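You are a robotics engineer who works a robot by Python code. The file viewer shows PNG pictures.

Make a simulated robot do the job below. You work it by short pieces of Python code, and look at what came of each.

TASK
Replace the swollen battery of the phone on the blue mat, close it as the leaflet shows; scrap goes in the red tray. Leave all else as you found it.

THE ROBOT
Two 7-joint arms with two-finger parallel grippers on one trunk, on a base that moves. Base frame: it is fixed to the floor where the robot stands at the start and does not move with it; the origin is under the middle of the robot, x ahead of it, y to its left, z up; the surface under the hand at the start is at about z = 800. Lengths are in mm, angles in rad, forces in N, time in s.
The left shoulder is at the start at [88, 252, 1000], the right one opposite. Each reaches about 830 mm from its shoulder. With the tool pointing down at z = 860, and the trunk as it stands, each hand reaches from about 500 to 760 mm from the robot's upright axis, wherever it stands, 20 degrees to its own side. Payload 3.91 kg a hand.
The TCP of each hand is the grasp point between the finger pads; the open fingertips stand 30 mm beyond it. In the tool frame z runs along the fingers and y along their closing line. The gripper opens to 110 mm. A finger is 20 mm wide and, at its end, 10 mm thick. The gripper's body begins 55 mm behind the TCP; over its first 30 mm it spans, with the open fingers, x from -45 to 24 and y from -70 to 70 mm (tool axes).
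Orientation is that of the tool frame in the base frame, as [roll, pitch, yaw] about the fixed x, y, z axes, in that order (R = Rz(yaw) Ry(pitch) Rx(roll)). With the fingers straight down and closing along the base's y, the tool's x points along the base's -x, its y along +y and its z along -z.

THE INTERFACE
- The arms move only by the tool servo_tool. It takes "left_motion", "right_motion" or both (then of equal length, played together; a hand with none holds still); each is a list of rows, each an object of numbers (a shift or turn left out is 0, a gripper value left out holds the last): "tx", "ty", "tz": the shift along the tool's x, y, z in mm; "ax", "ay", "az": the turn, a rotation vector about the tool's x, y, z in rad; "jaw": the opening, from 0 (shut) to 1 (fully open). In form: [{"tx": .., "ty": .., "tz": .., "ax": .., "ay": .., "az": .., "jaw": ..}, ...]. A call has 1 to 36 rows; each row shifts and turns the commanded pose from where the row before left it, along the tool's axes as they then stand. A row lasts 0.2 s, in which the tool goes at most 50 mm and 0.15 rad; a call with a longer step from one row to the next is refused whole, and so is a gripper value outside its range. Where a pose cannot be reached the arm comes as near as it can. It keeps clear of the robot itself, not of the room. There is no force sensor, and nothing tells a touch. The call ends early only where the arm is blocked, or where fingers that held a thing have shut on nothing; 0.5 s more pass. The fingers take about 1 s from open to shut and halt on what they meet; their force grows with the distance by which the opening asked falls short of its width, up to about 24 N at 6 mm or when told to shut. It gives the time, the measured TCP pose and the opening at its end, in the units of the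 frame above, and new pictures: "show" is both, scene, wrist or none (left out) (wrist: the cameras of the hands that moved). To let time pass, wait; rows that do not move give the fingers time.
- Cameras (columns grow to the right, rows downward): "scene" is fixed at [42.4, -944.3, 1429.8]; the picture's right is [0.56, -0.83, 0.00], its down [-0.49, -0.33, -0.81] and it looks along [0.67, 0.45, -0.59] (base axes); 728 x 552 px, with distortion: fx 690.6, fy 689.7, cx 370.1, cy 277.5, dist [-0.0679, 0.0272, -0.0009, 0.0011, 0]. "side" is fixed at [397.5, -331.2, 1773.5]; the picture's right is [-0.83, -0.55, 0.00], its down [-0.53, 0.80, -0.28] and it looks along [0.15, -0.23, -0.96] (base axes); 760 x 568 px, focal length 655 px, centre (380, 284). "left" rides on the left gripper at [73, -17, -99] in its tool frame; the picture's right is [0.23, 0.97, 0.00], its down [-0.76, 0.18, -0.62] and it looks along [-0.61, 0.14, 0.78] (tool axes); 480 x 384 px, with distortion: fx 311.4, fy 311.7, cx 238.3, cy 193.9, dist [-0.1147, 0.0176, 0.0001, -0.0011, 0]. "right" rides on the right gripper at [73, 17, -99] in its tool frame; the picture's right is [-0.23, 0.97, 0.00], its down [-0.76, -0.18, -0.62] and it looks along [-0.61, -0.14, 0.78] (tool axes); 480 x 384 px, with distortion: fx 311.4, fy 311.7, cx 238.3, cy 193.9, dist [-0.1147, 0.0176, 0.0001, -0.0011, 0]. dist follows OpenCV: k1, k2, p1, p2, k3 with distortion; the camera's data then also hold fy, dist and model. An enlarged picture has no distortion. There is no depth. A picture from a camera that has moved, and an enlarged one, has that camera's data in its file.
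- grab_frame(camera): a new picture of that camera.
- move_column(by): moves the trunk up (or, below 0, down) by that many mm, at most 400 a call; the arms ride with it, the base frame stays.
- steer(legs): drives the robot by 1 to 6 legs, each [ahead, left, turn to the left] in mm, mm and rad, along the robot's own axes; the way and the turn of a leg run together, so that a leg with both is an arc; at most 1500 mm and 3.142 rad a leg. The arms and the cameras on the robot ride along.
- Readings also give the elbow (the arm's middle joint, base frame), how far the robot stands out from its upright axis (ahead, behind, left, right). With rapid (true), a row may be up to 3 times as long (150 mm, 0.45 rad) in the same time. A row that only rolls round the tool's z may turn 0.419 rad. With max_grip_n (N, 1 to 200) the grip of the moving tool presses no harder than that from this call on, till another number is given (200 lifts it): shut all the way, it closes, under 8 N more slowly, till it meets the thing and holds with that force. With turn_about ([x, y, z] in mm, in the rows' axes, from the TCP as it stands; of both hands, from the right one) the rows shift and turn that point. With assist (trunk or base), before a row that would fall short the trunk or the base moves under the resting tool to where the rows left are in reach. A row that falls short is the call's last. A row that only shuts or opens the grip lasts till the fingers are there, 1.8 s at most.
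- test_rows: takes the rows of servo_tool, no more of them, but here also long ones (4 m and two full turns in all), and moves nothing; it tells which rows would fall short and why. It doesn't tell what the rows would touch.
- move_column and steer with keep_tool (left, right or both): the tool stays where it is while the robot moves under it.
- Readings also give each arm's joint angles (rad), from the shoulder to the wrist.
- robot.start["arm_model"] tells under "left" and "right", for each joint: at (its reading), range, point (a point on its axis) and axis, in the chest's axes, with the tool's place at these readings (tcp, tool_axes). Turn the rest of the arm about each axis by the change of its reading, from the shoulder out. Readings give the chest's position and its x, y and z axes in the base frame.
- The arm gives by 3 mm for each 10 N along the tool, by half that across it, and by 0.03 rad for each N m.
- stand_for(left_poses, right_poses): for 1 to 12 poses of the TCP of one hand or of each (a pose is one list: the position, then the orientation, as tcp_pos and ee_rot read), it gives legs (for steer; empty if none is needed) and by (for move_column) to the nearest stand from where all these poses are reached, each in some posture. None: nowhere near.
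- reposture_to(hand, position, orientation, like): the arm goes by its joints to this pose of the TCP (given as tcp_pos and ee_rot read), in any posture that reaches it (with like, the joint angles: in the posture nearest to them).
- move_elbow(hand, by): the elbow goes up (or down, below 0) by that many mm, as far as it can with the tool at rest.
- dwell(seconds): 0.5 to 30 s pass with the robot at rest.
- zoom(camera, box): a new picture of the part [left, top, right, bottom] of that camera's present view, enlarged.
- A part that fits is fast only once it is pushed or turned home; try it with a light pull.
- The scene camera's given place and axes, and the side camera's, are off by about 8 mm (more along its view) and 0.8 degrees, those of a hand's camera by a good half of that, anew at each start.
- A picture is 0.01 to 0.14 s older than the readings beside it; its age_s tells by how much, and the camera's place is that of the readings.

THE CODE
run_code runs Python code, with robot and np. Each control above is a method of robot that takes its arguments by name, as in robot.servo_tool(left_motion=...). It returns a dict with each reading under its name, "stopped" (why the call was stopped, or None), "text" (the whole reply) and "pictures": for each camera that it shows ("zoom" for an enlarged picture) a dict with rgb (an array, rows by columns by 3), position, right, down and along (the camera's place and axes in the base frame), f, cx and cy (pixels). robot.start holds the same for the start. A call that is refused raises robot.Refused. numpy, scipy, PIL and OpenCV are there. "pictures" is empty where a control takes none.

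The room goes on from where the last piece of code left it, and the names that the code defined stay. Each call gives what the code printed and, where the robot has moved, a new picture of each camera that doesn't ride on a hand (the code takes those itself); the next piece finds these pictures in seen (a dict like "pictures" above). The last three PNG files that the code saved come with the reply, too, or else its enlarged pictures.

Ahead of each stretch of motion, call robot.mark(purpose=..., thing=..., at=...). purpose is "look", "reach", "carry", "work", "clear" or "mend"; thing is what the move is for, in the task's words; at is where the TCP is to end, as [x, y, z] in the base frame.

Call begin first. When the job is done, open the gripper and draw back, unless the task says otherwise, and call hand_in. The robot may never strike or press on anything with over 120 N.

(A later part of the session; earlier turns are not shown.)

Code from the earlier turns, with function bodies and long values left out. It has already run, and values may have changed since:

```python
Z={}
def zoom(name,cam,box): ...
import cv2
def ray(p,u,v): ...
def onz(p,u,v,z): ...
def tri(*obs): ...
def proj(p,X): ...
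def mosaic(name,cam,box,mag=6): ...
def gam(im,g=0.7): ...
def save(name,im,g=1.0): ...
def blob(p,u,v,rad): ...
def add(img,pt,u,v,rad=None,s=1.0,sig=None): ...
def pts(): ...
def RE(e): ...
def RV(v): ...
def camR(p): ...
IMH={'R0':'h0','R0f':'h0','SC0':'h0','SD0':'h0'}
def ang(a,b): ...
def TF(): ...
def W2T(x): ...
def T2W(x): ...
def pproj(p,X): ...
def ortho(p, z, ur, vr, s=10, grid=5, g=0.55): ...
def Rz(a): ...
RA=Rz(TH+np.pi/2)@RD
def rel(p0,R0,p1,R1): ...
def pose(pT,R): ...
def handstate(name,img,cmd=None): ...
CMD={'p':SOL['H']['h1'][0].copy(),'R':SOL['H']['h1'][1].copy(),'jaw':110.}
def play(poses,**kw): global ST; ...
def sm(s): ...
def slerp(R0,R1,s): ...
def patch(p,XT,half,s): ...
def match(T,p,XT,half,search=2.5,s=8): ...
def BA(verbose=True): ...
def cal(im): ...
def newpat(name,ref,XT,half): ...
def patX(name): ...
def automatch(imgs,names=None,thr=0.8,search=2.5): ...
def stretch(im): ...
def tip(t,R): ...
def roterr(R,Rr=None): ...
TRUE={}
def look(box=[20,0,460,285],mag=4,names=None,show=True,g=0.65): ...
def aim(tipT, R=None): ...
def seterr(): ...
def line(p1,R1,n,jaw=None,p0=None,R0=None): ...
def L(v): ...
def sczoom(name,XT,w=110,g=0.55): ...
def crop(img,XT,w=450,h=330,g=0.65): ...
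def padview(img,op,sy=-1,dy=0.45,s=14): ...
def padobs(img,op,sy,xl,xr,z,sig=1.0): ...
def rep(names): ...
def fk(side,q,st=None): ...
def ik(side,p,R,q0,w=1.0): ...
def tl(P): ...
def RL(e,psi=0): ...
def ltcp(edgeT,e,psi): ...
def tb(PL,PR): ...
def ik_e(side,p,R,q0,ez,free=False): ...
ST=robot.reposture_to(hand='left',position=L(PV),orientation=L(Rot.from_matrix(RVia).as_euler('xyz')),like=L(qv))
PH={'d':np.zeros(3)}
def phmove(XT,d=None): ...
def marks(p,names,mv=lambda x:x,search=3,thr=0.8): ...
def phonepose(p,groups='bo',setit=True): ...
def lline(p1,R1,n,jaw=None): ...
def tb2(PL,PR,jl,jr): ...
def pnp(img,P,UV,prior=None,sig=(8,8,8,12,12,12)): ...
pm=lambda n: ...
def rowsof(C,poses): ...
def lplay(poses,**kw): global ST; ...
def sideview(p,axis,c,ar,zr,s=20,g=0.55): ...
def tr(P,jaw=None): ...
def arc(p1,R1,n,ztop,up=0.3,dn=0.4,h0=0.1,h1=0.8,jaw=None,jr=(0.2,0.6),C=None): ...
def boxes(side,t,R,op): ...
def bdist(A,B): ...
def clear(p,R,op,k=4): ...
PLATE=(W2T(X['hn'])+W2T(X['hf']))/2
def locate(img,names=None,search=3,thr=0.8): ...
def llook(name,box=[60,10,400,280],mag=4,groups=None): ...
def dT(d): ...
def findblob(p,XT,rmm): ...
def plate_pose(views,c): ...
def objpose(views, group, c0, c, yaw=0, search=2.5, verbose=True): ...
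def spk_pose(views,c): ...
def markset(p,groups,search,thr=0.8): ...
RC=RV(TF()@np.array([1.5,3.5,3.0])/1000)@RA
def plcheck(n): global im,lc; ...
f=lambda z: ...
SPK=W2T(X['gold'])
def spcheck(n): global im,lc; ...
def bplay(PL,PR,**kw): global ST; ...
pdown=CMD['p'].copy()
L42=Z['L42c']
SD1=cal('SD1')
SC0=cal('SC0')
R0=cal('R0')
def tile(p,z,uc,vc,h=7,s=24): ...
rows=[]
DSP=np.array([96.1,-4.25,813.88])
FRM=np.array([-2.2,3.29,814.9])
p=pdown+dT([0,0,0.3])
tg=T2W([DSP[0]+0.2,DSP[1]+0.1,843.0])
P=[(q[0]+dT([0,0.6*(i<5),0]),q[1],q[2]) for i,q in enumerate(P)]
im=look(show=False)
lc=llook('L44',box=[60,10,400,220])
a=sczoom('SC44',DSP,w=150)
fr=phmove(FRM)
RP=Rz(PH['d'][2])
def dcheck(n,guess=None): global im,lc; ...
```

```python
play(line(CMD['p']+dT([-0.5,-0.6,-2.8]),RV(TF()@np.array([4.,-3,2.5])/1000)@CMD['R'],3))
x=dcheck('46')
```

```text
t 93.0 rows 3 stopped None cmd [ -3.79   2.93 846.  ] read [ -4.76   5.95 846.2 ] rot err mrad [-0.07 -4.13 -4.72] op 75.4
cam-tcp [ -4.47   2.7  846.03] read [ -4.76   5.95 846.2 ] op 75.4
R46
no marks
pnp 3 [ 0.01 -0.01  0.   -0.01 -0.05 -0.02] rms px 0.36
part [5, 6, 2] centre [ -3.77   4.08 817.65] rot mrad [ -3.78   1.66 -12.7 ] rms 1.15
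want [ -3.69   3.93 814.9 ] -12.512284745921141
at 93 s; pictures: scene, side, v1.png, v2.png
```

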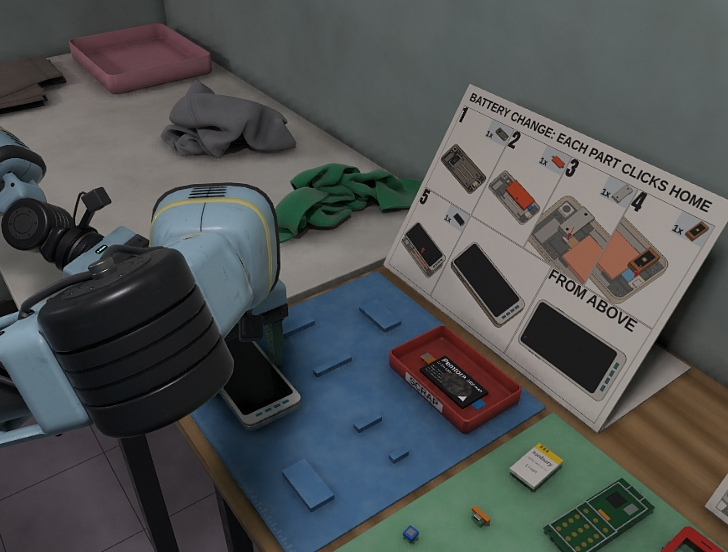

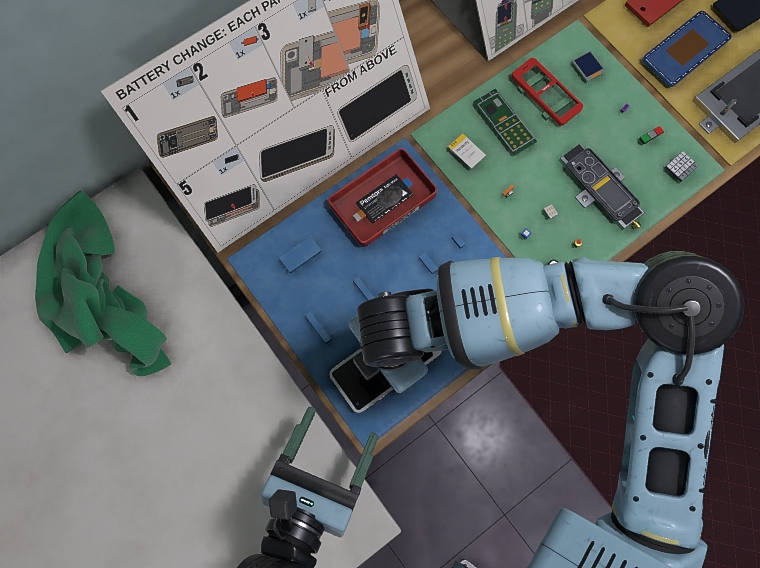

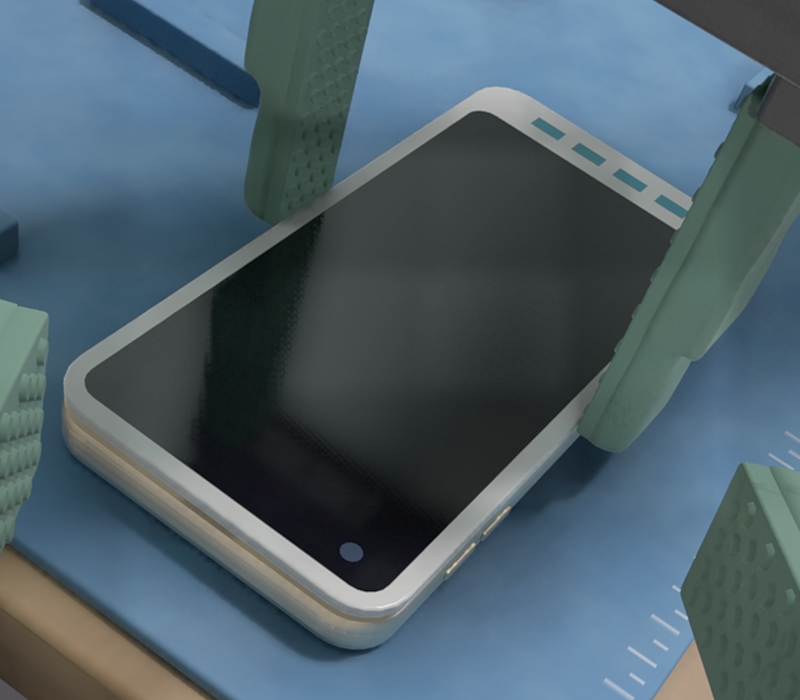

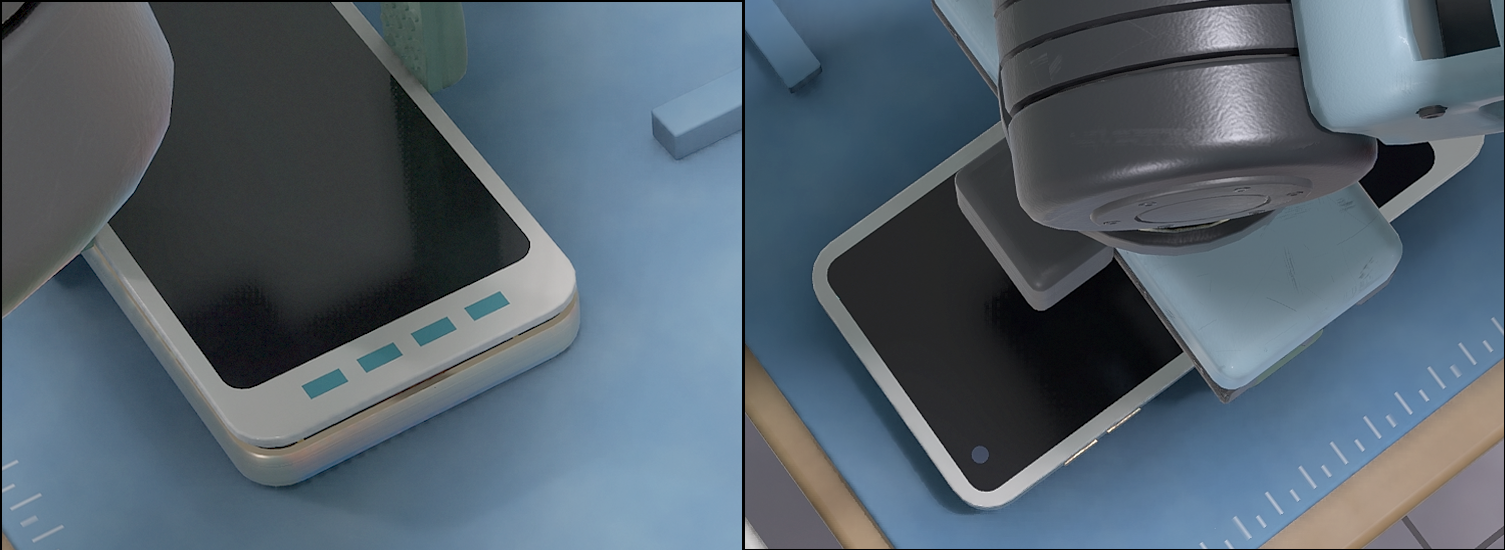

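```python
p0=CMD['p']
play([(p0+dT([0,0,-z]),CMD['R'],None) for z in(0.8,1.9,2.7)])
x=dcheck('47',fr+[0,0,0.5])
```

```text
t 93.7 rows 3 stopped None cmd [ -3.79   2.93 843.3 ] read [ -3.8    3.53 843.6 ] rot err mrad [-0.04 -1.13 -6.7 ] op 75.4
cam-tcp [ -5.61   2.8  843.97] read [ -3.8    3.53 843.6 ] op 75.4
R47
no marks
pnp 3 [ 0.02  0.02 -0.02  0.15 -0.12  0.06] rms px 0.35
part [6, 6, 2] centre [ -4.08   3.79 815.56] rot mrad [  1.05   0.14 -14.56] rms 0.24
want [ -3.69   3.93 814.9 ] -12.512284745921141
at 94 s; pictures: scene, side, v1.png, v2.png
```

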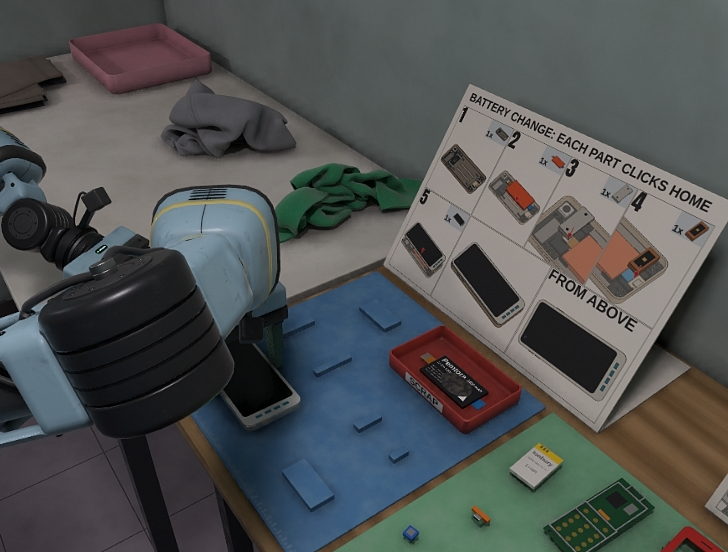

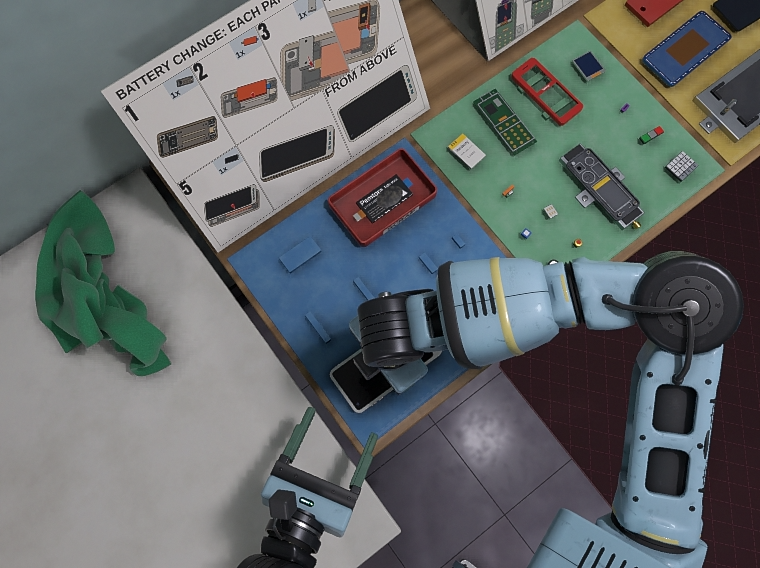

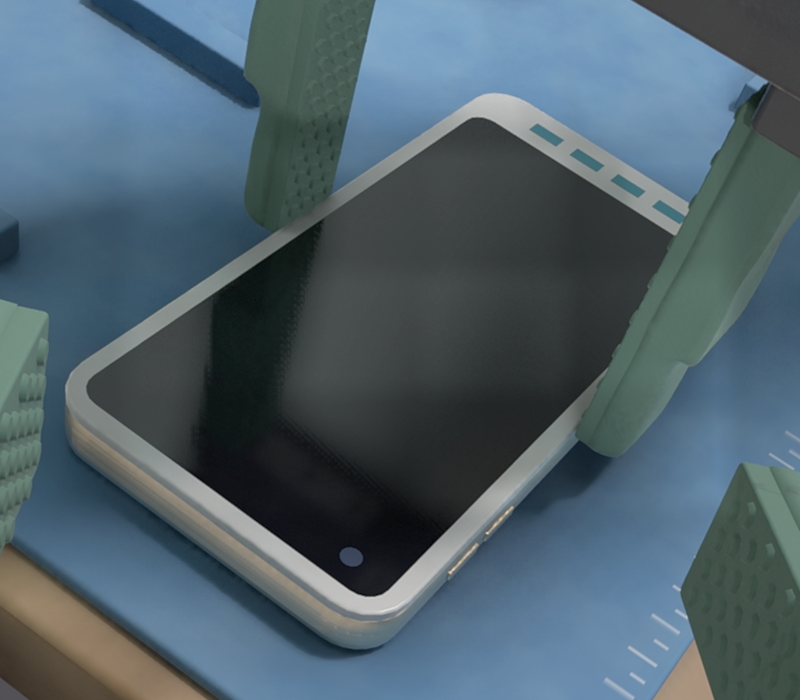

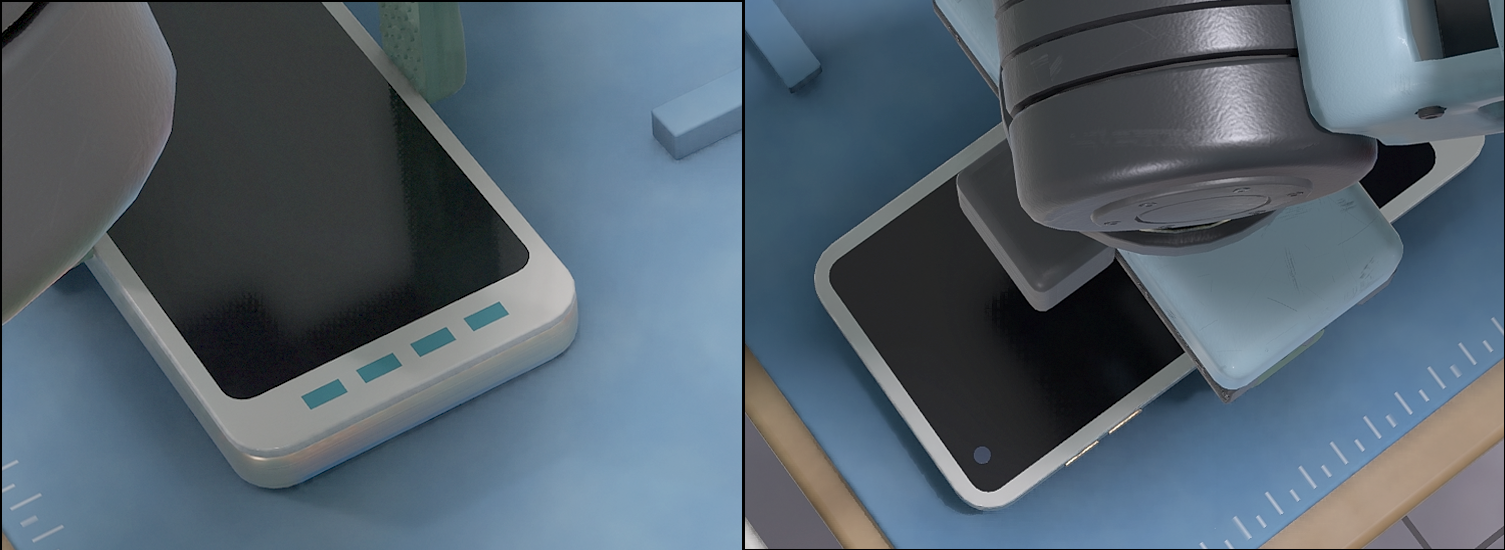

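```python
robot.mark(purpose='work',thing='display: press it home',at=L(T2W([x[0],x[1]-0.5,843.8])))
p0=CMD['p'].copy()
play([(p0+dT([0,0,-z]),CMD['R'],None) for z in(1.0,2.3,3.5,4.0)])
x=dcheck('48',fr+[0,0,0.5])
robot.mark(purpose='work',thing='display: light pull to check it',at=L(T2W([x[0],x[1]-0.5,846])))
play(line(p0+dT([0,0,3.4]),CMD['R'],5))
x=dcheck('49',fr+[0,0,2.5])
save('v1',np.hstack([Z[k]['rgb'][400:850,400:1100] for k in('L48c','L49c')]),0.7)
save('v2',np.hstack([gam(Z[k]['rgb'][:550],0.55) for k in('SC48','SC49')]))
```

```text
t 94.5 rows 4 stopped None cmd [ -3.79   2.93 839.3 ] read [ -3.8    3.53 843.6 ] rot err mrad [-0.04 -1.13 -6.7 ] op 75.4
cam-tcp [ -5.61   2.78 843.96] read [ -3.8    3.53 843.6 ] op 75.4
R48
no marks
pnp 3 [-0.14  0.02  0.01  0.02  0.64 -0.41] rms px 0.42
part [6, 6, 2] centre [ -4.04   3.78 815.4 ] rot mrad [  0.54   1.8  -14.77] rms 0.63
want [ -3.69   3.93 814.9 ] -12.512284745921141
t 95.8 rows 5 stopped None cmd [ -3.79   2.93 846.7 ] read [ -4.43   3.52 845.1 ] rot err mrad [-0.07 -3.13 -6.71] op 75.4
cam-tcp [ -5.27   1.34 845.85] read [ -4.43   3.52 845.1 ] op 75.4
R49
no marks
pnp 2 [ 0.04 -0.02  0.01 -0.13 -0.15  0.13] rms px 0.46
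part [6, 6, 2] centre [ -4.24   3.35 816.42] rot mrad [  0.22  -0.5  -15.88] rms 0.51
want [ -3.69   3.93 814.9 ] -12.512284745921141
at 96 s; pictures: scene, side, v1.png, v2.png
```

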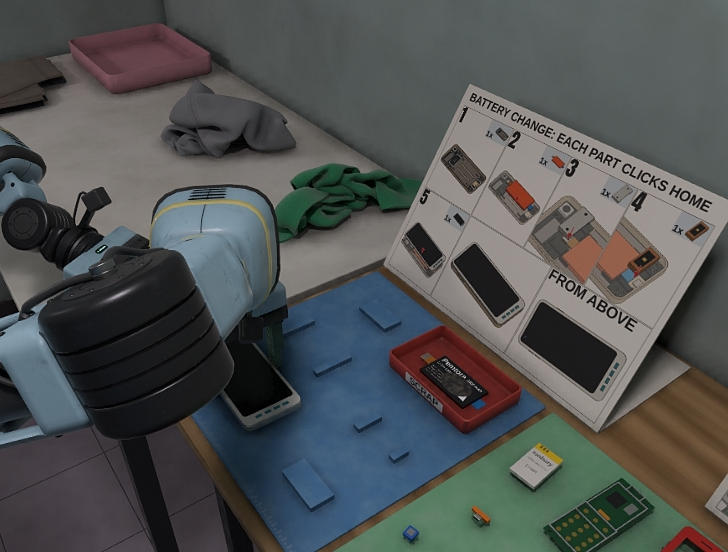

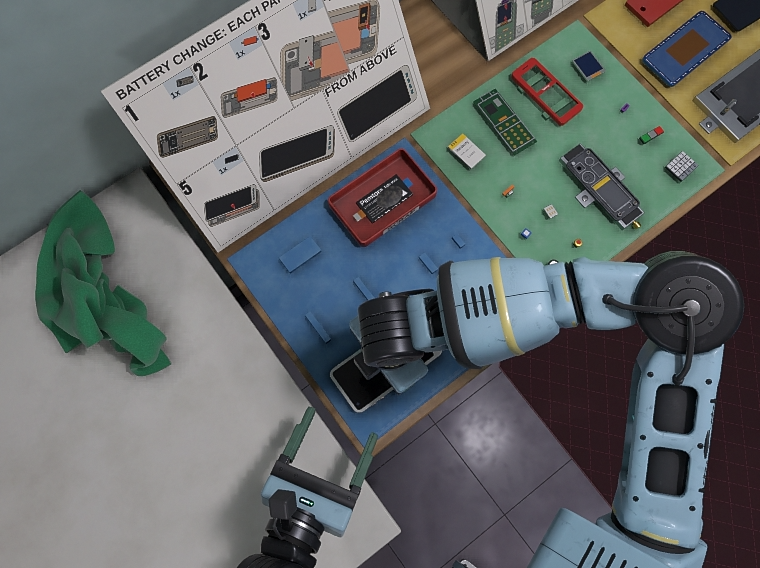

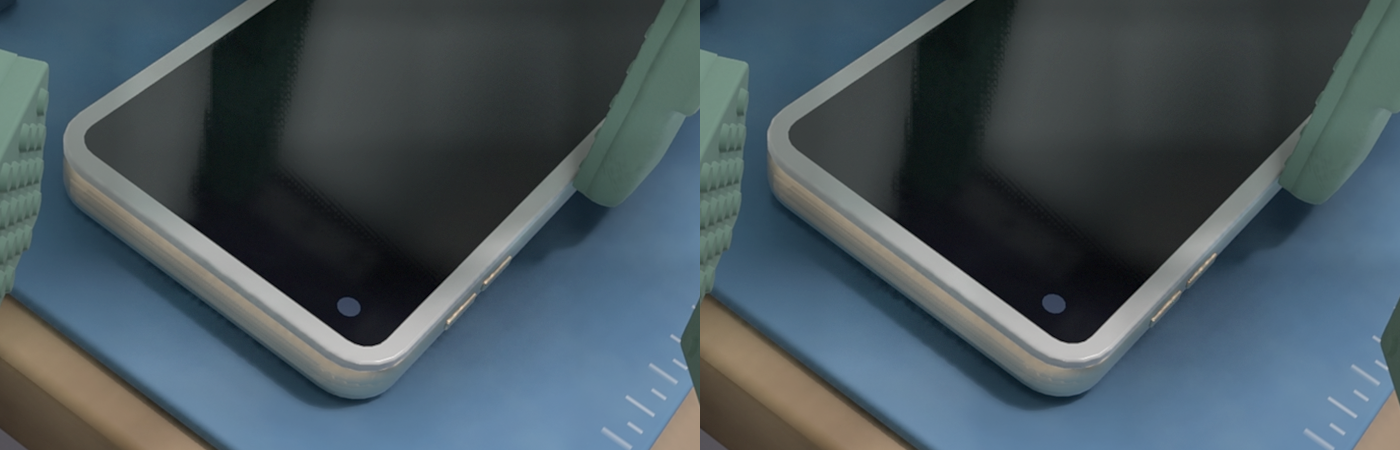

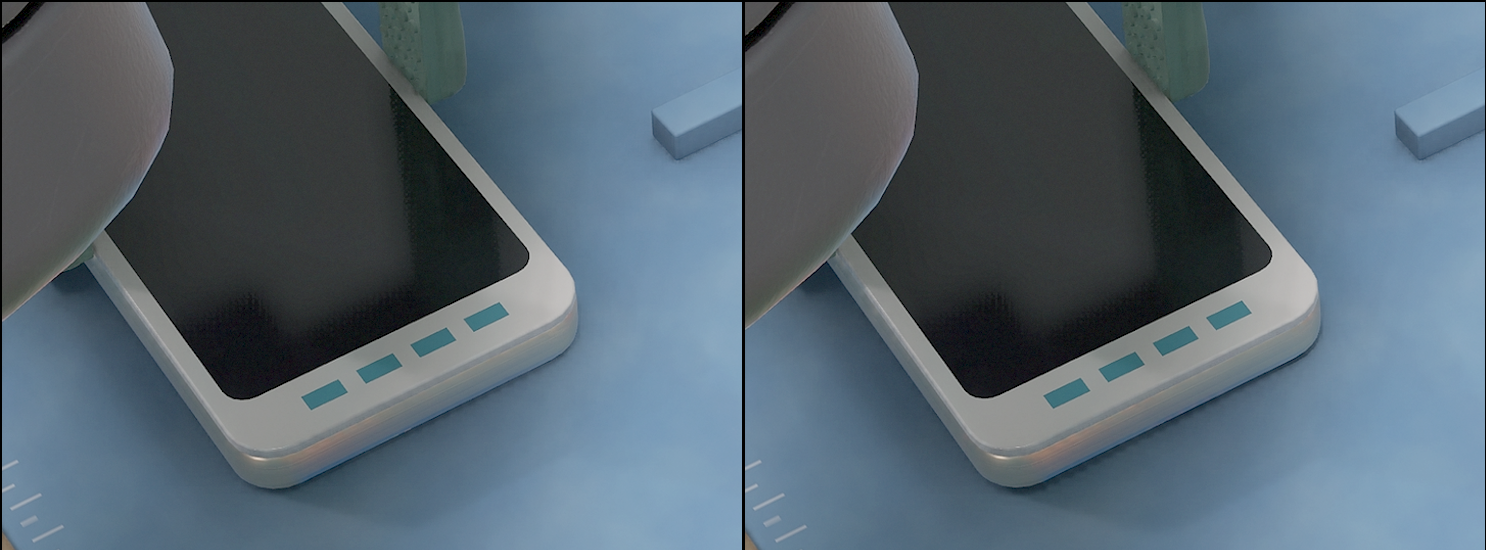

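```python
def shift(A,B,u,v,h=22,s=10):
    a=cv2.GaussianBlur(np.sqrt(A.mean(2)).astype(np.float32),(0,0),1.0);b_=cv2.GaussianBlur(np.sqrt(B.mean(2)).astype(np.float32),(0,0),1.0)
    c=cv2.matchTemplate(b_[v-h-s:v+h+s+1,u-h-s:u+h+s+1],a[v-h:v+h+1,u-h:u+h+1],cv2.TM_CCOEFF_NORMED);_,mx,_,(i,j)=cv2.minMaxLoc(c)
    di=0.5*(c[j,i-1]-c[j,i+1])/(c[j,i-1]-2*c[j,i]+c[j,i+1]);dj=0.5*(c[j-1,i]-c[j+1,i])/(c[j-1,i]-2*c[j,i]+c[j+1,i]);return np.array([i+di-s,j+dj-s,mx])
for a_,b_ in(('L46c','L47c'),('L48c','L49c')):
    A,B=Z[a_]['rgb'],Z[b_]['rgb']
    print(a_,b_,'mat',shift(A,B,1040,840,30,6),'display dot',shift(A,B,749,705,18),'frame buttons',shift(A,B,880,689,12),shift(A,B,850,722,9),'frame corner',shift(A,B,768,797,16))
save('v1',np.hstack([cv2.resize(Z[k]['rgb'][630:830,680:930],None,fx=3,fy=3,interpolation=cv2.INTER_CUBIC) for k in('L48c','L49c')]),0.7)
```

```text
L46c L47c mat [-0.   -0.64  0.99] display dot [-0.   4.8  1. ] frame buttons [2.22 1.06 0.99] [2.18 1.03 0.98] frame corner [2.37 0.01 1.  ]
L48c L49c mat [2.08 1.22 0.99] display dot [ 5.08 -3.11  1.  ] frame buttons [ 4.72 -2.36  0.98] [ 4.74 -2.26  0.98] frame corner [ 5.74 -1.92  0.97]
at 96 s; pictures: v1.png
```

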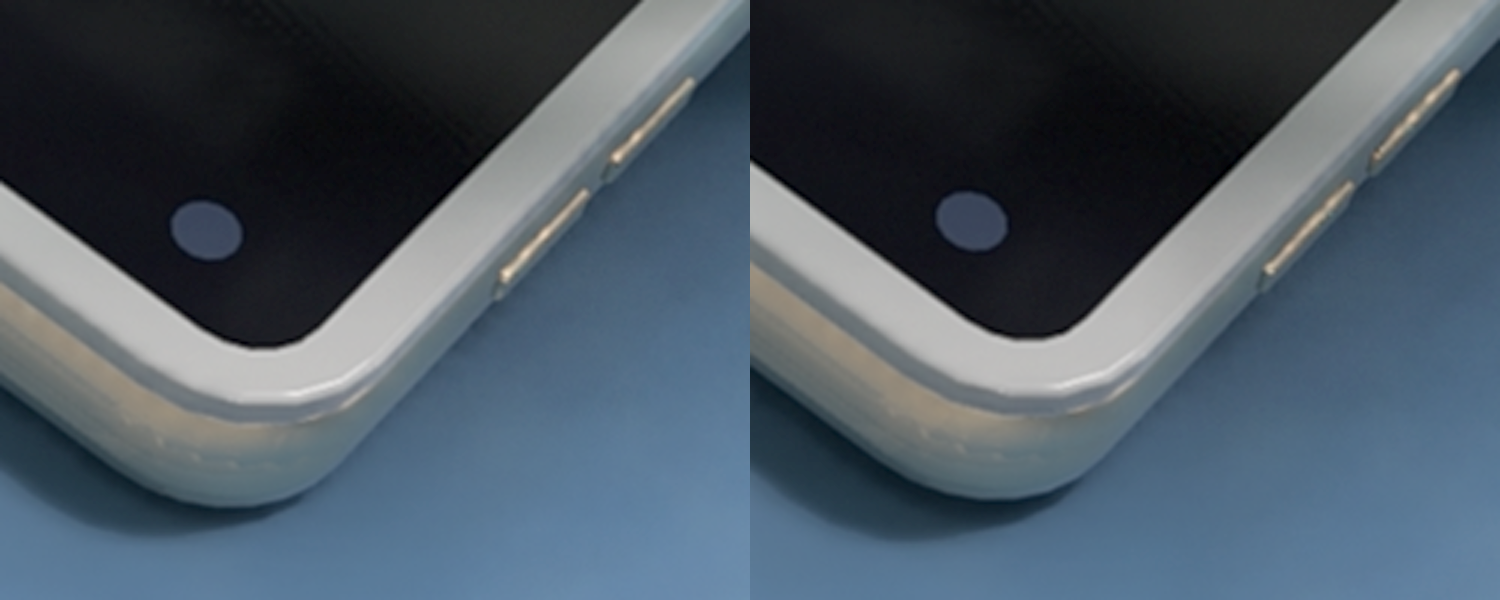

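```python
A,B=Z['SC48']['rgb'],Z['SC49']['rgb']
print('rest',shift(A,B,668,135,18),'keys',shift(A,B,325,393,18),shift(A,B,487,317,18),'frame bottom corners',shift(A,B,272,490,16),shift(A,B,575,342,10))
A,B=Z['SC46']['rgb'],Z['SC47']['rgb']
print('for scale, lowering 2.1 mm: keys',shift(A,B,325,383,18,14),'frame',shift(A,B,272,490,16))
A,B=Z['SD48']['rgb'],Z['SD49']['rgb'];h=A.shape[0]-550
print('side cam: dot',shift(A,B,239,455+h,14),'buttons',shift(A,B,355,446+h,14))
save('v1',np.hstack([cv2.resize(Z[k]['rgb'][330:520,200:450],None,fx=3,fy=3,interpolation=cv2.INTER_CUBIC) for k in('SC48','SC49')]),0.55)
```

```text
rest [ 0.05 -0.04  1.  ] keys [-1.17 -1.37  0.99] [-0.1  -1.68  0.99] frame bottom corners [-0.88 -0.84  0.99] [-1.   -0.1   0.98]
for scale, lowering 2.1 mm: keys [ 0.   10.35  0.99] frame [-3.37  2.3   0.99]
side cam: dot [ 1.22 -0.77  1.  ] buttons [0.4  0.17 0.99]
at 96 s; pictures: v1.png
```

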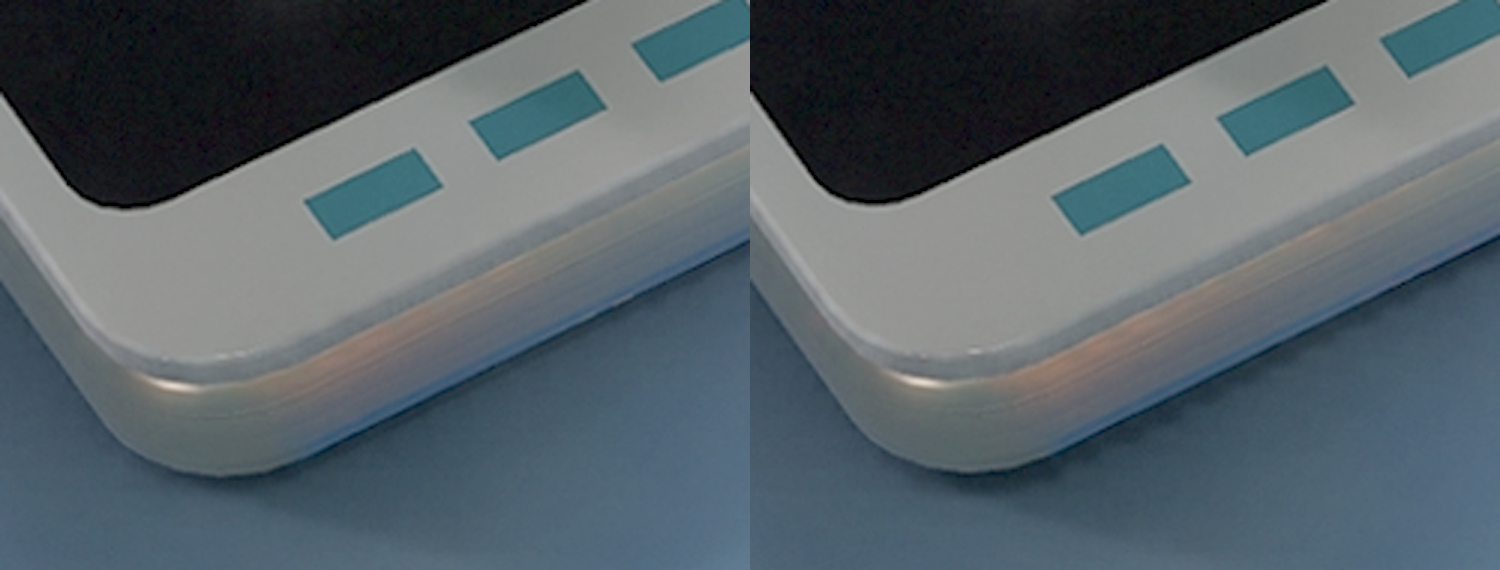

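```python
robot.mark(purpose='clear',thing='closed phone',at=L(T2W([-30,-20,965])))
p=p0+dT([0,0,0.9])
play(line(p,CMD['R'],2)+[(p,CMD['R'],86)])
n=9;pa=CMD['p'].copy();pb=T2W([-30,-20,965]);PR=[];PL=[]
ea=np.array([-42,108,868.]);eb=np.array([-55,130,925.])
for i in range(1,n+1):
    s=i/n;h=sm((s-0.25)/0.75)
    PR.append((pa+(pb-pa)*np.array([h,h,sm(s)]),CMD['R'],86+24*sm(s*1.5)))
    ee=17-6*sm(s);PL.append((ltcp(ea+(eb-ea)*sm(s),ee,31),RL(ee,31),79+31*sm(s*1.5)))
t_=tl([q[:2] for q in PL])+tr(PR);print(t_)
if 'short' not in t_:
    bplay(PL,PR);print(ST['left_opening'],ST['right_opening'])
    im=look(show=False);lc=llook('L50',groups='r');a=sczoom('SC50',[0,0,812],w=150)
    x=objpose([cal(im),lc,cal('SC50')],'d',DSP,fr+[0,0,0.5],PH['d'][2],search=3)
    m=mosaic('SCend','scene',[150,265,728,552],3)
    save('v1',crop(im,[0,0,812],450,450));save('v2',lc['rgb'],0.7);save('v3',m['rgb'],0.75)
```

```text
t 96.7 rows 3 stopped None cmd [ -3.79   2.93 844.2 ] read [ -4.65   3.55 844.2 ] rot err mrad [-0.05 -2.13 -0.71] op 86.3
every row is in reachevery row is in reach
t 99.0 stopped None left [-70.29 152.58 940.9 ] [-69.18 153.61 940.54] right [-28.76 -21.22 965.  ] [-30. -20. 965.] [2.545, 0.152, -1.988, 1.906, 2.637, 0.344, 2.393] [404.5, 167.4, 1102.4]
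107.9 108.3
cam-tcp [-29.52 -23.28 965.67] read [-28.76 -21.22 965.  ] op 108.3
R50
marks r0:0.8 r1:0.5 r3:0.2 r4:0.1
TRUE tcp [-28.9  -22.37 965.94] tip [-28.78 -22.1  935.94] rot [ 8.92 -4.21 -6.22] true-cmd [ 1.1  -2.37  0.94] [ 0.87 -4.72  1.76]
pnp 3 [ 0.3   0.92  1.64 -1.59  0.41  2.75] rms px 0.32
pnp 4 [ 0.58  1.21  1.46 -2.91  0.56  1.51] rms px 0.3
part [6, 8, 8] centre [ -4.2    3.46 815.68] rot mrad [ -0.75  -1.56 -11.96] rms 0.76
at 99 s; pictures: scene, side, v1.png, v2.png, v3.png
```

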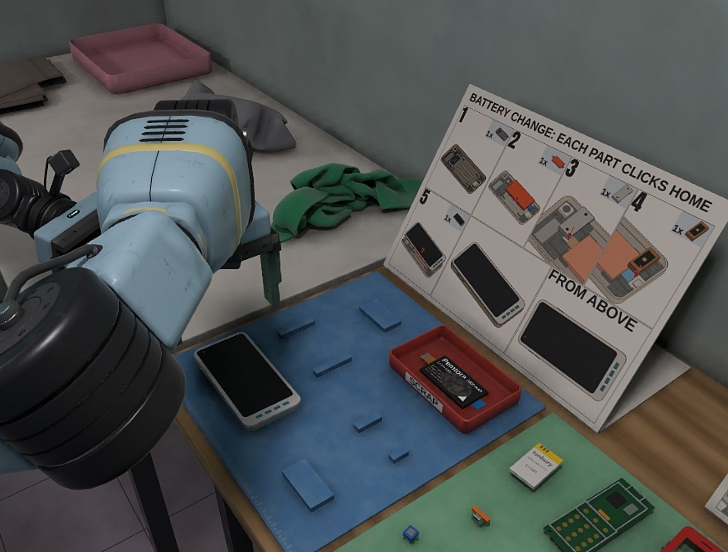

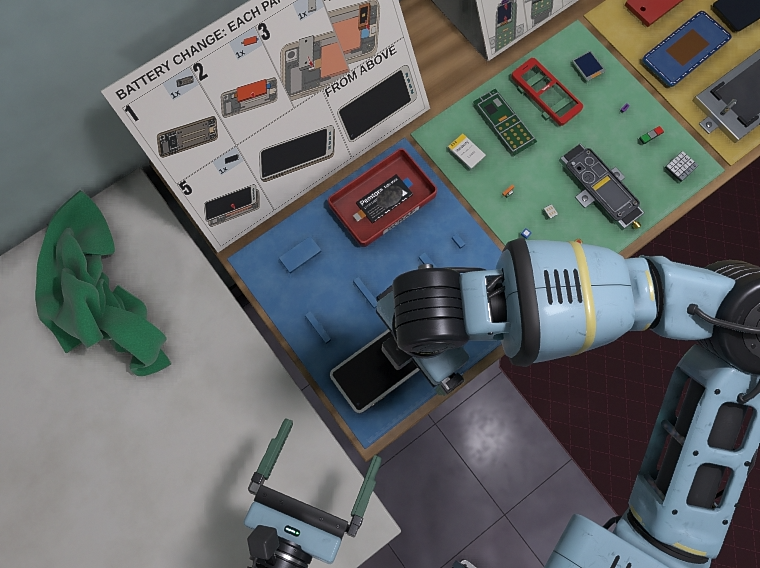

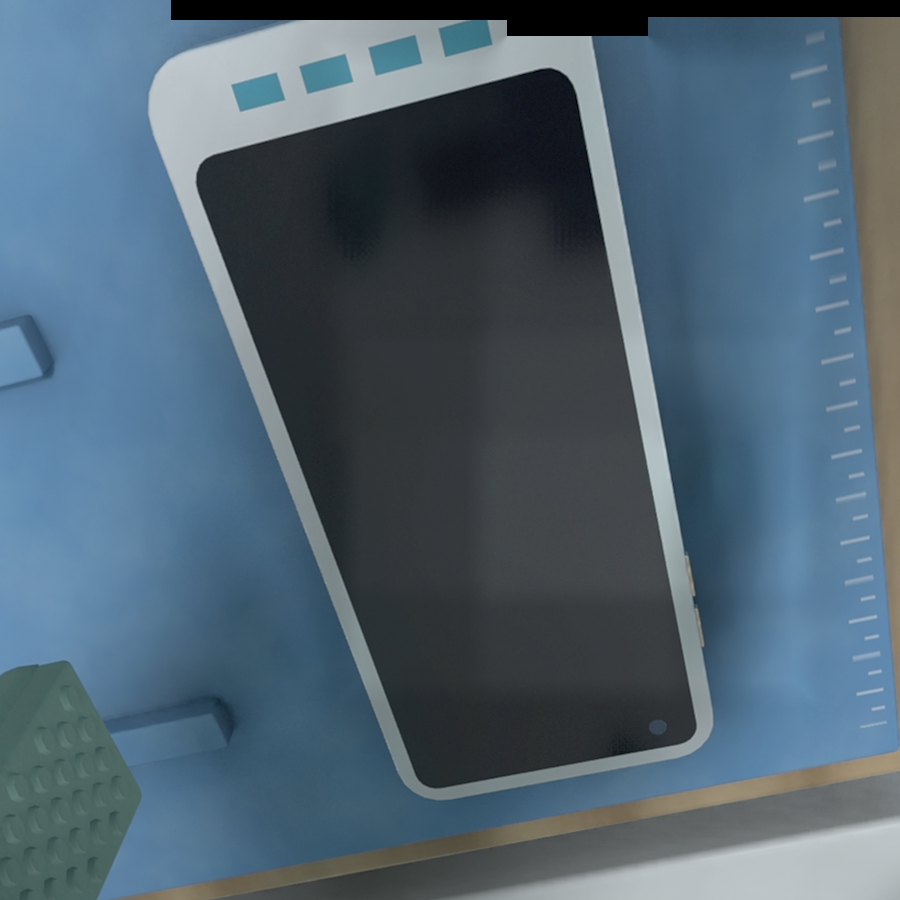

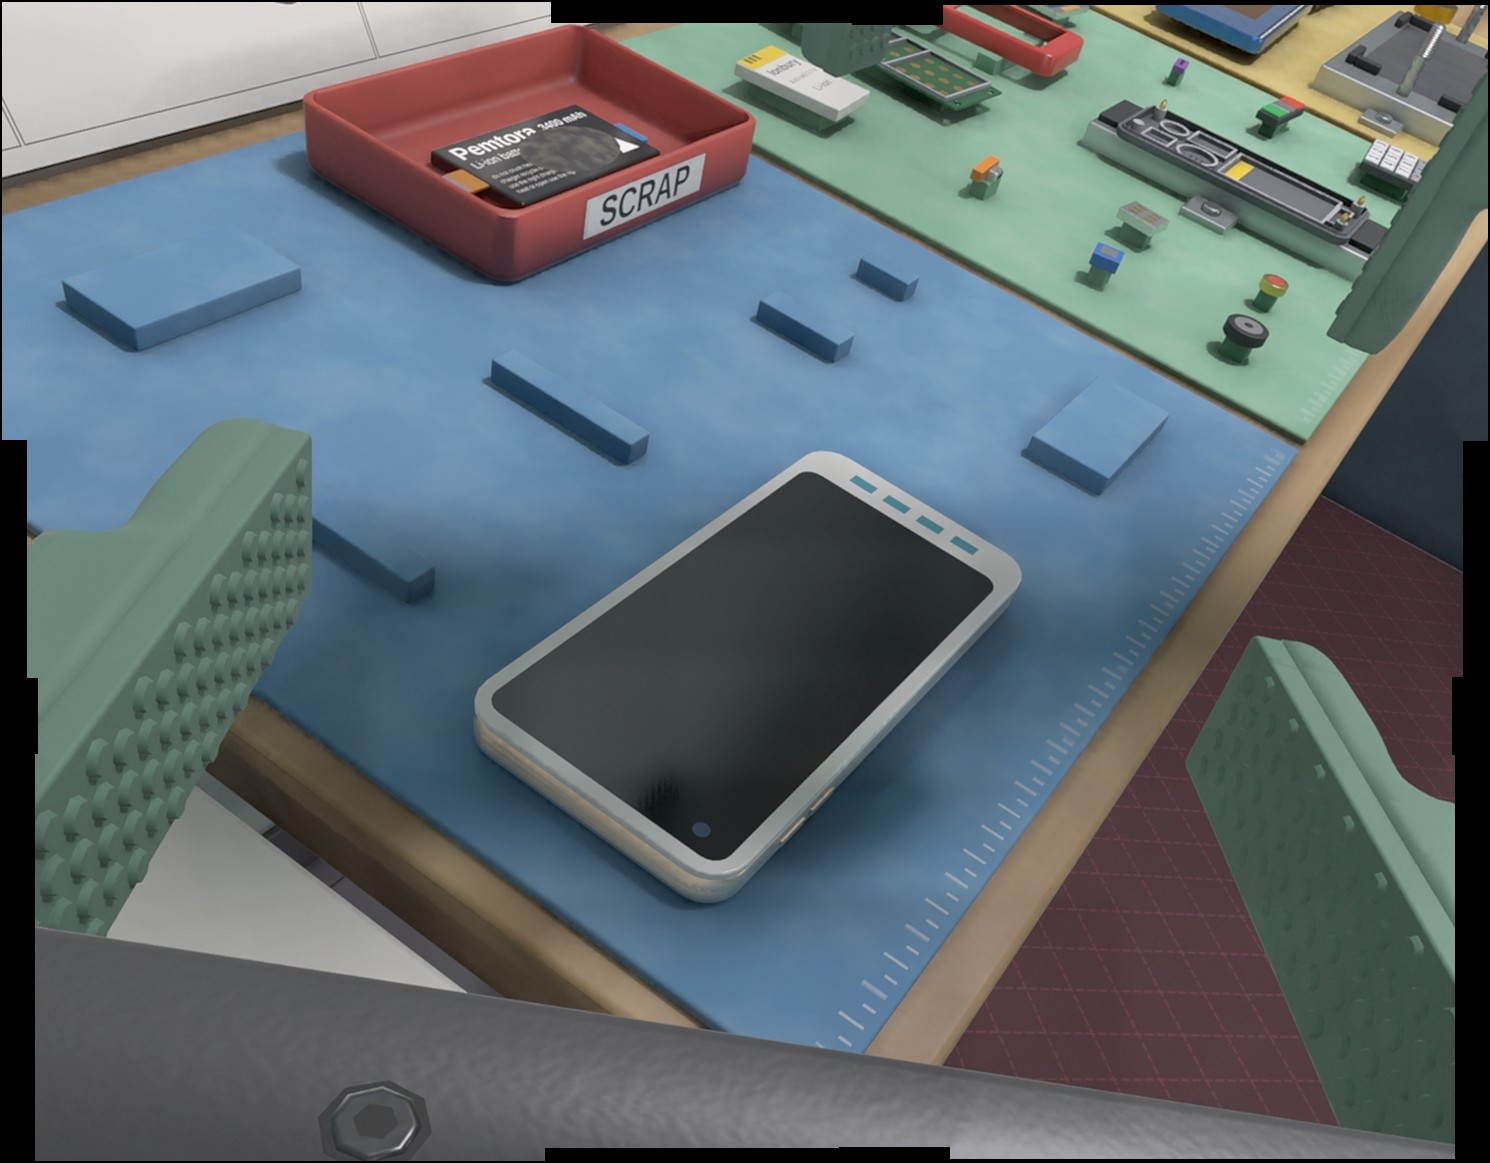

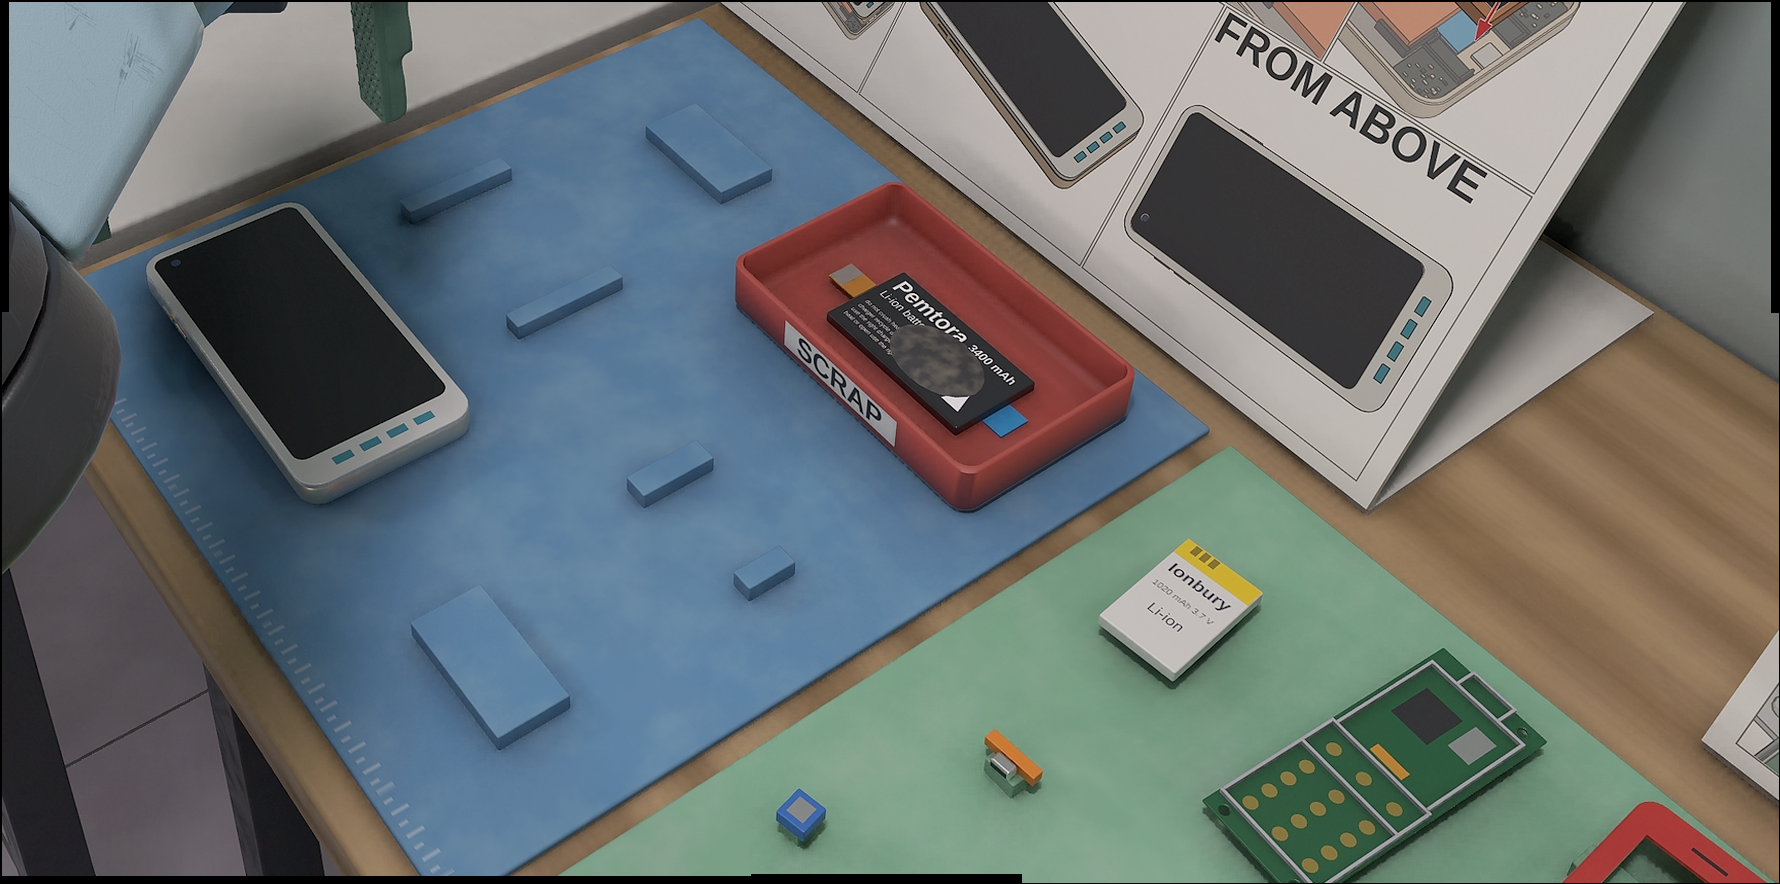

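Request:
hand_in()

```text
Handed in.
```

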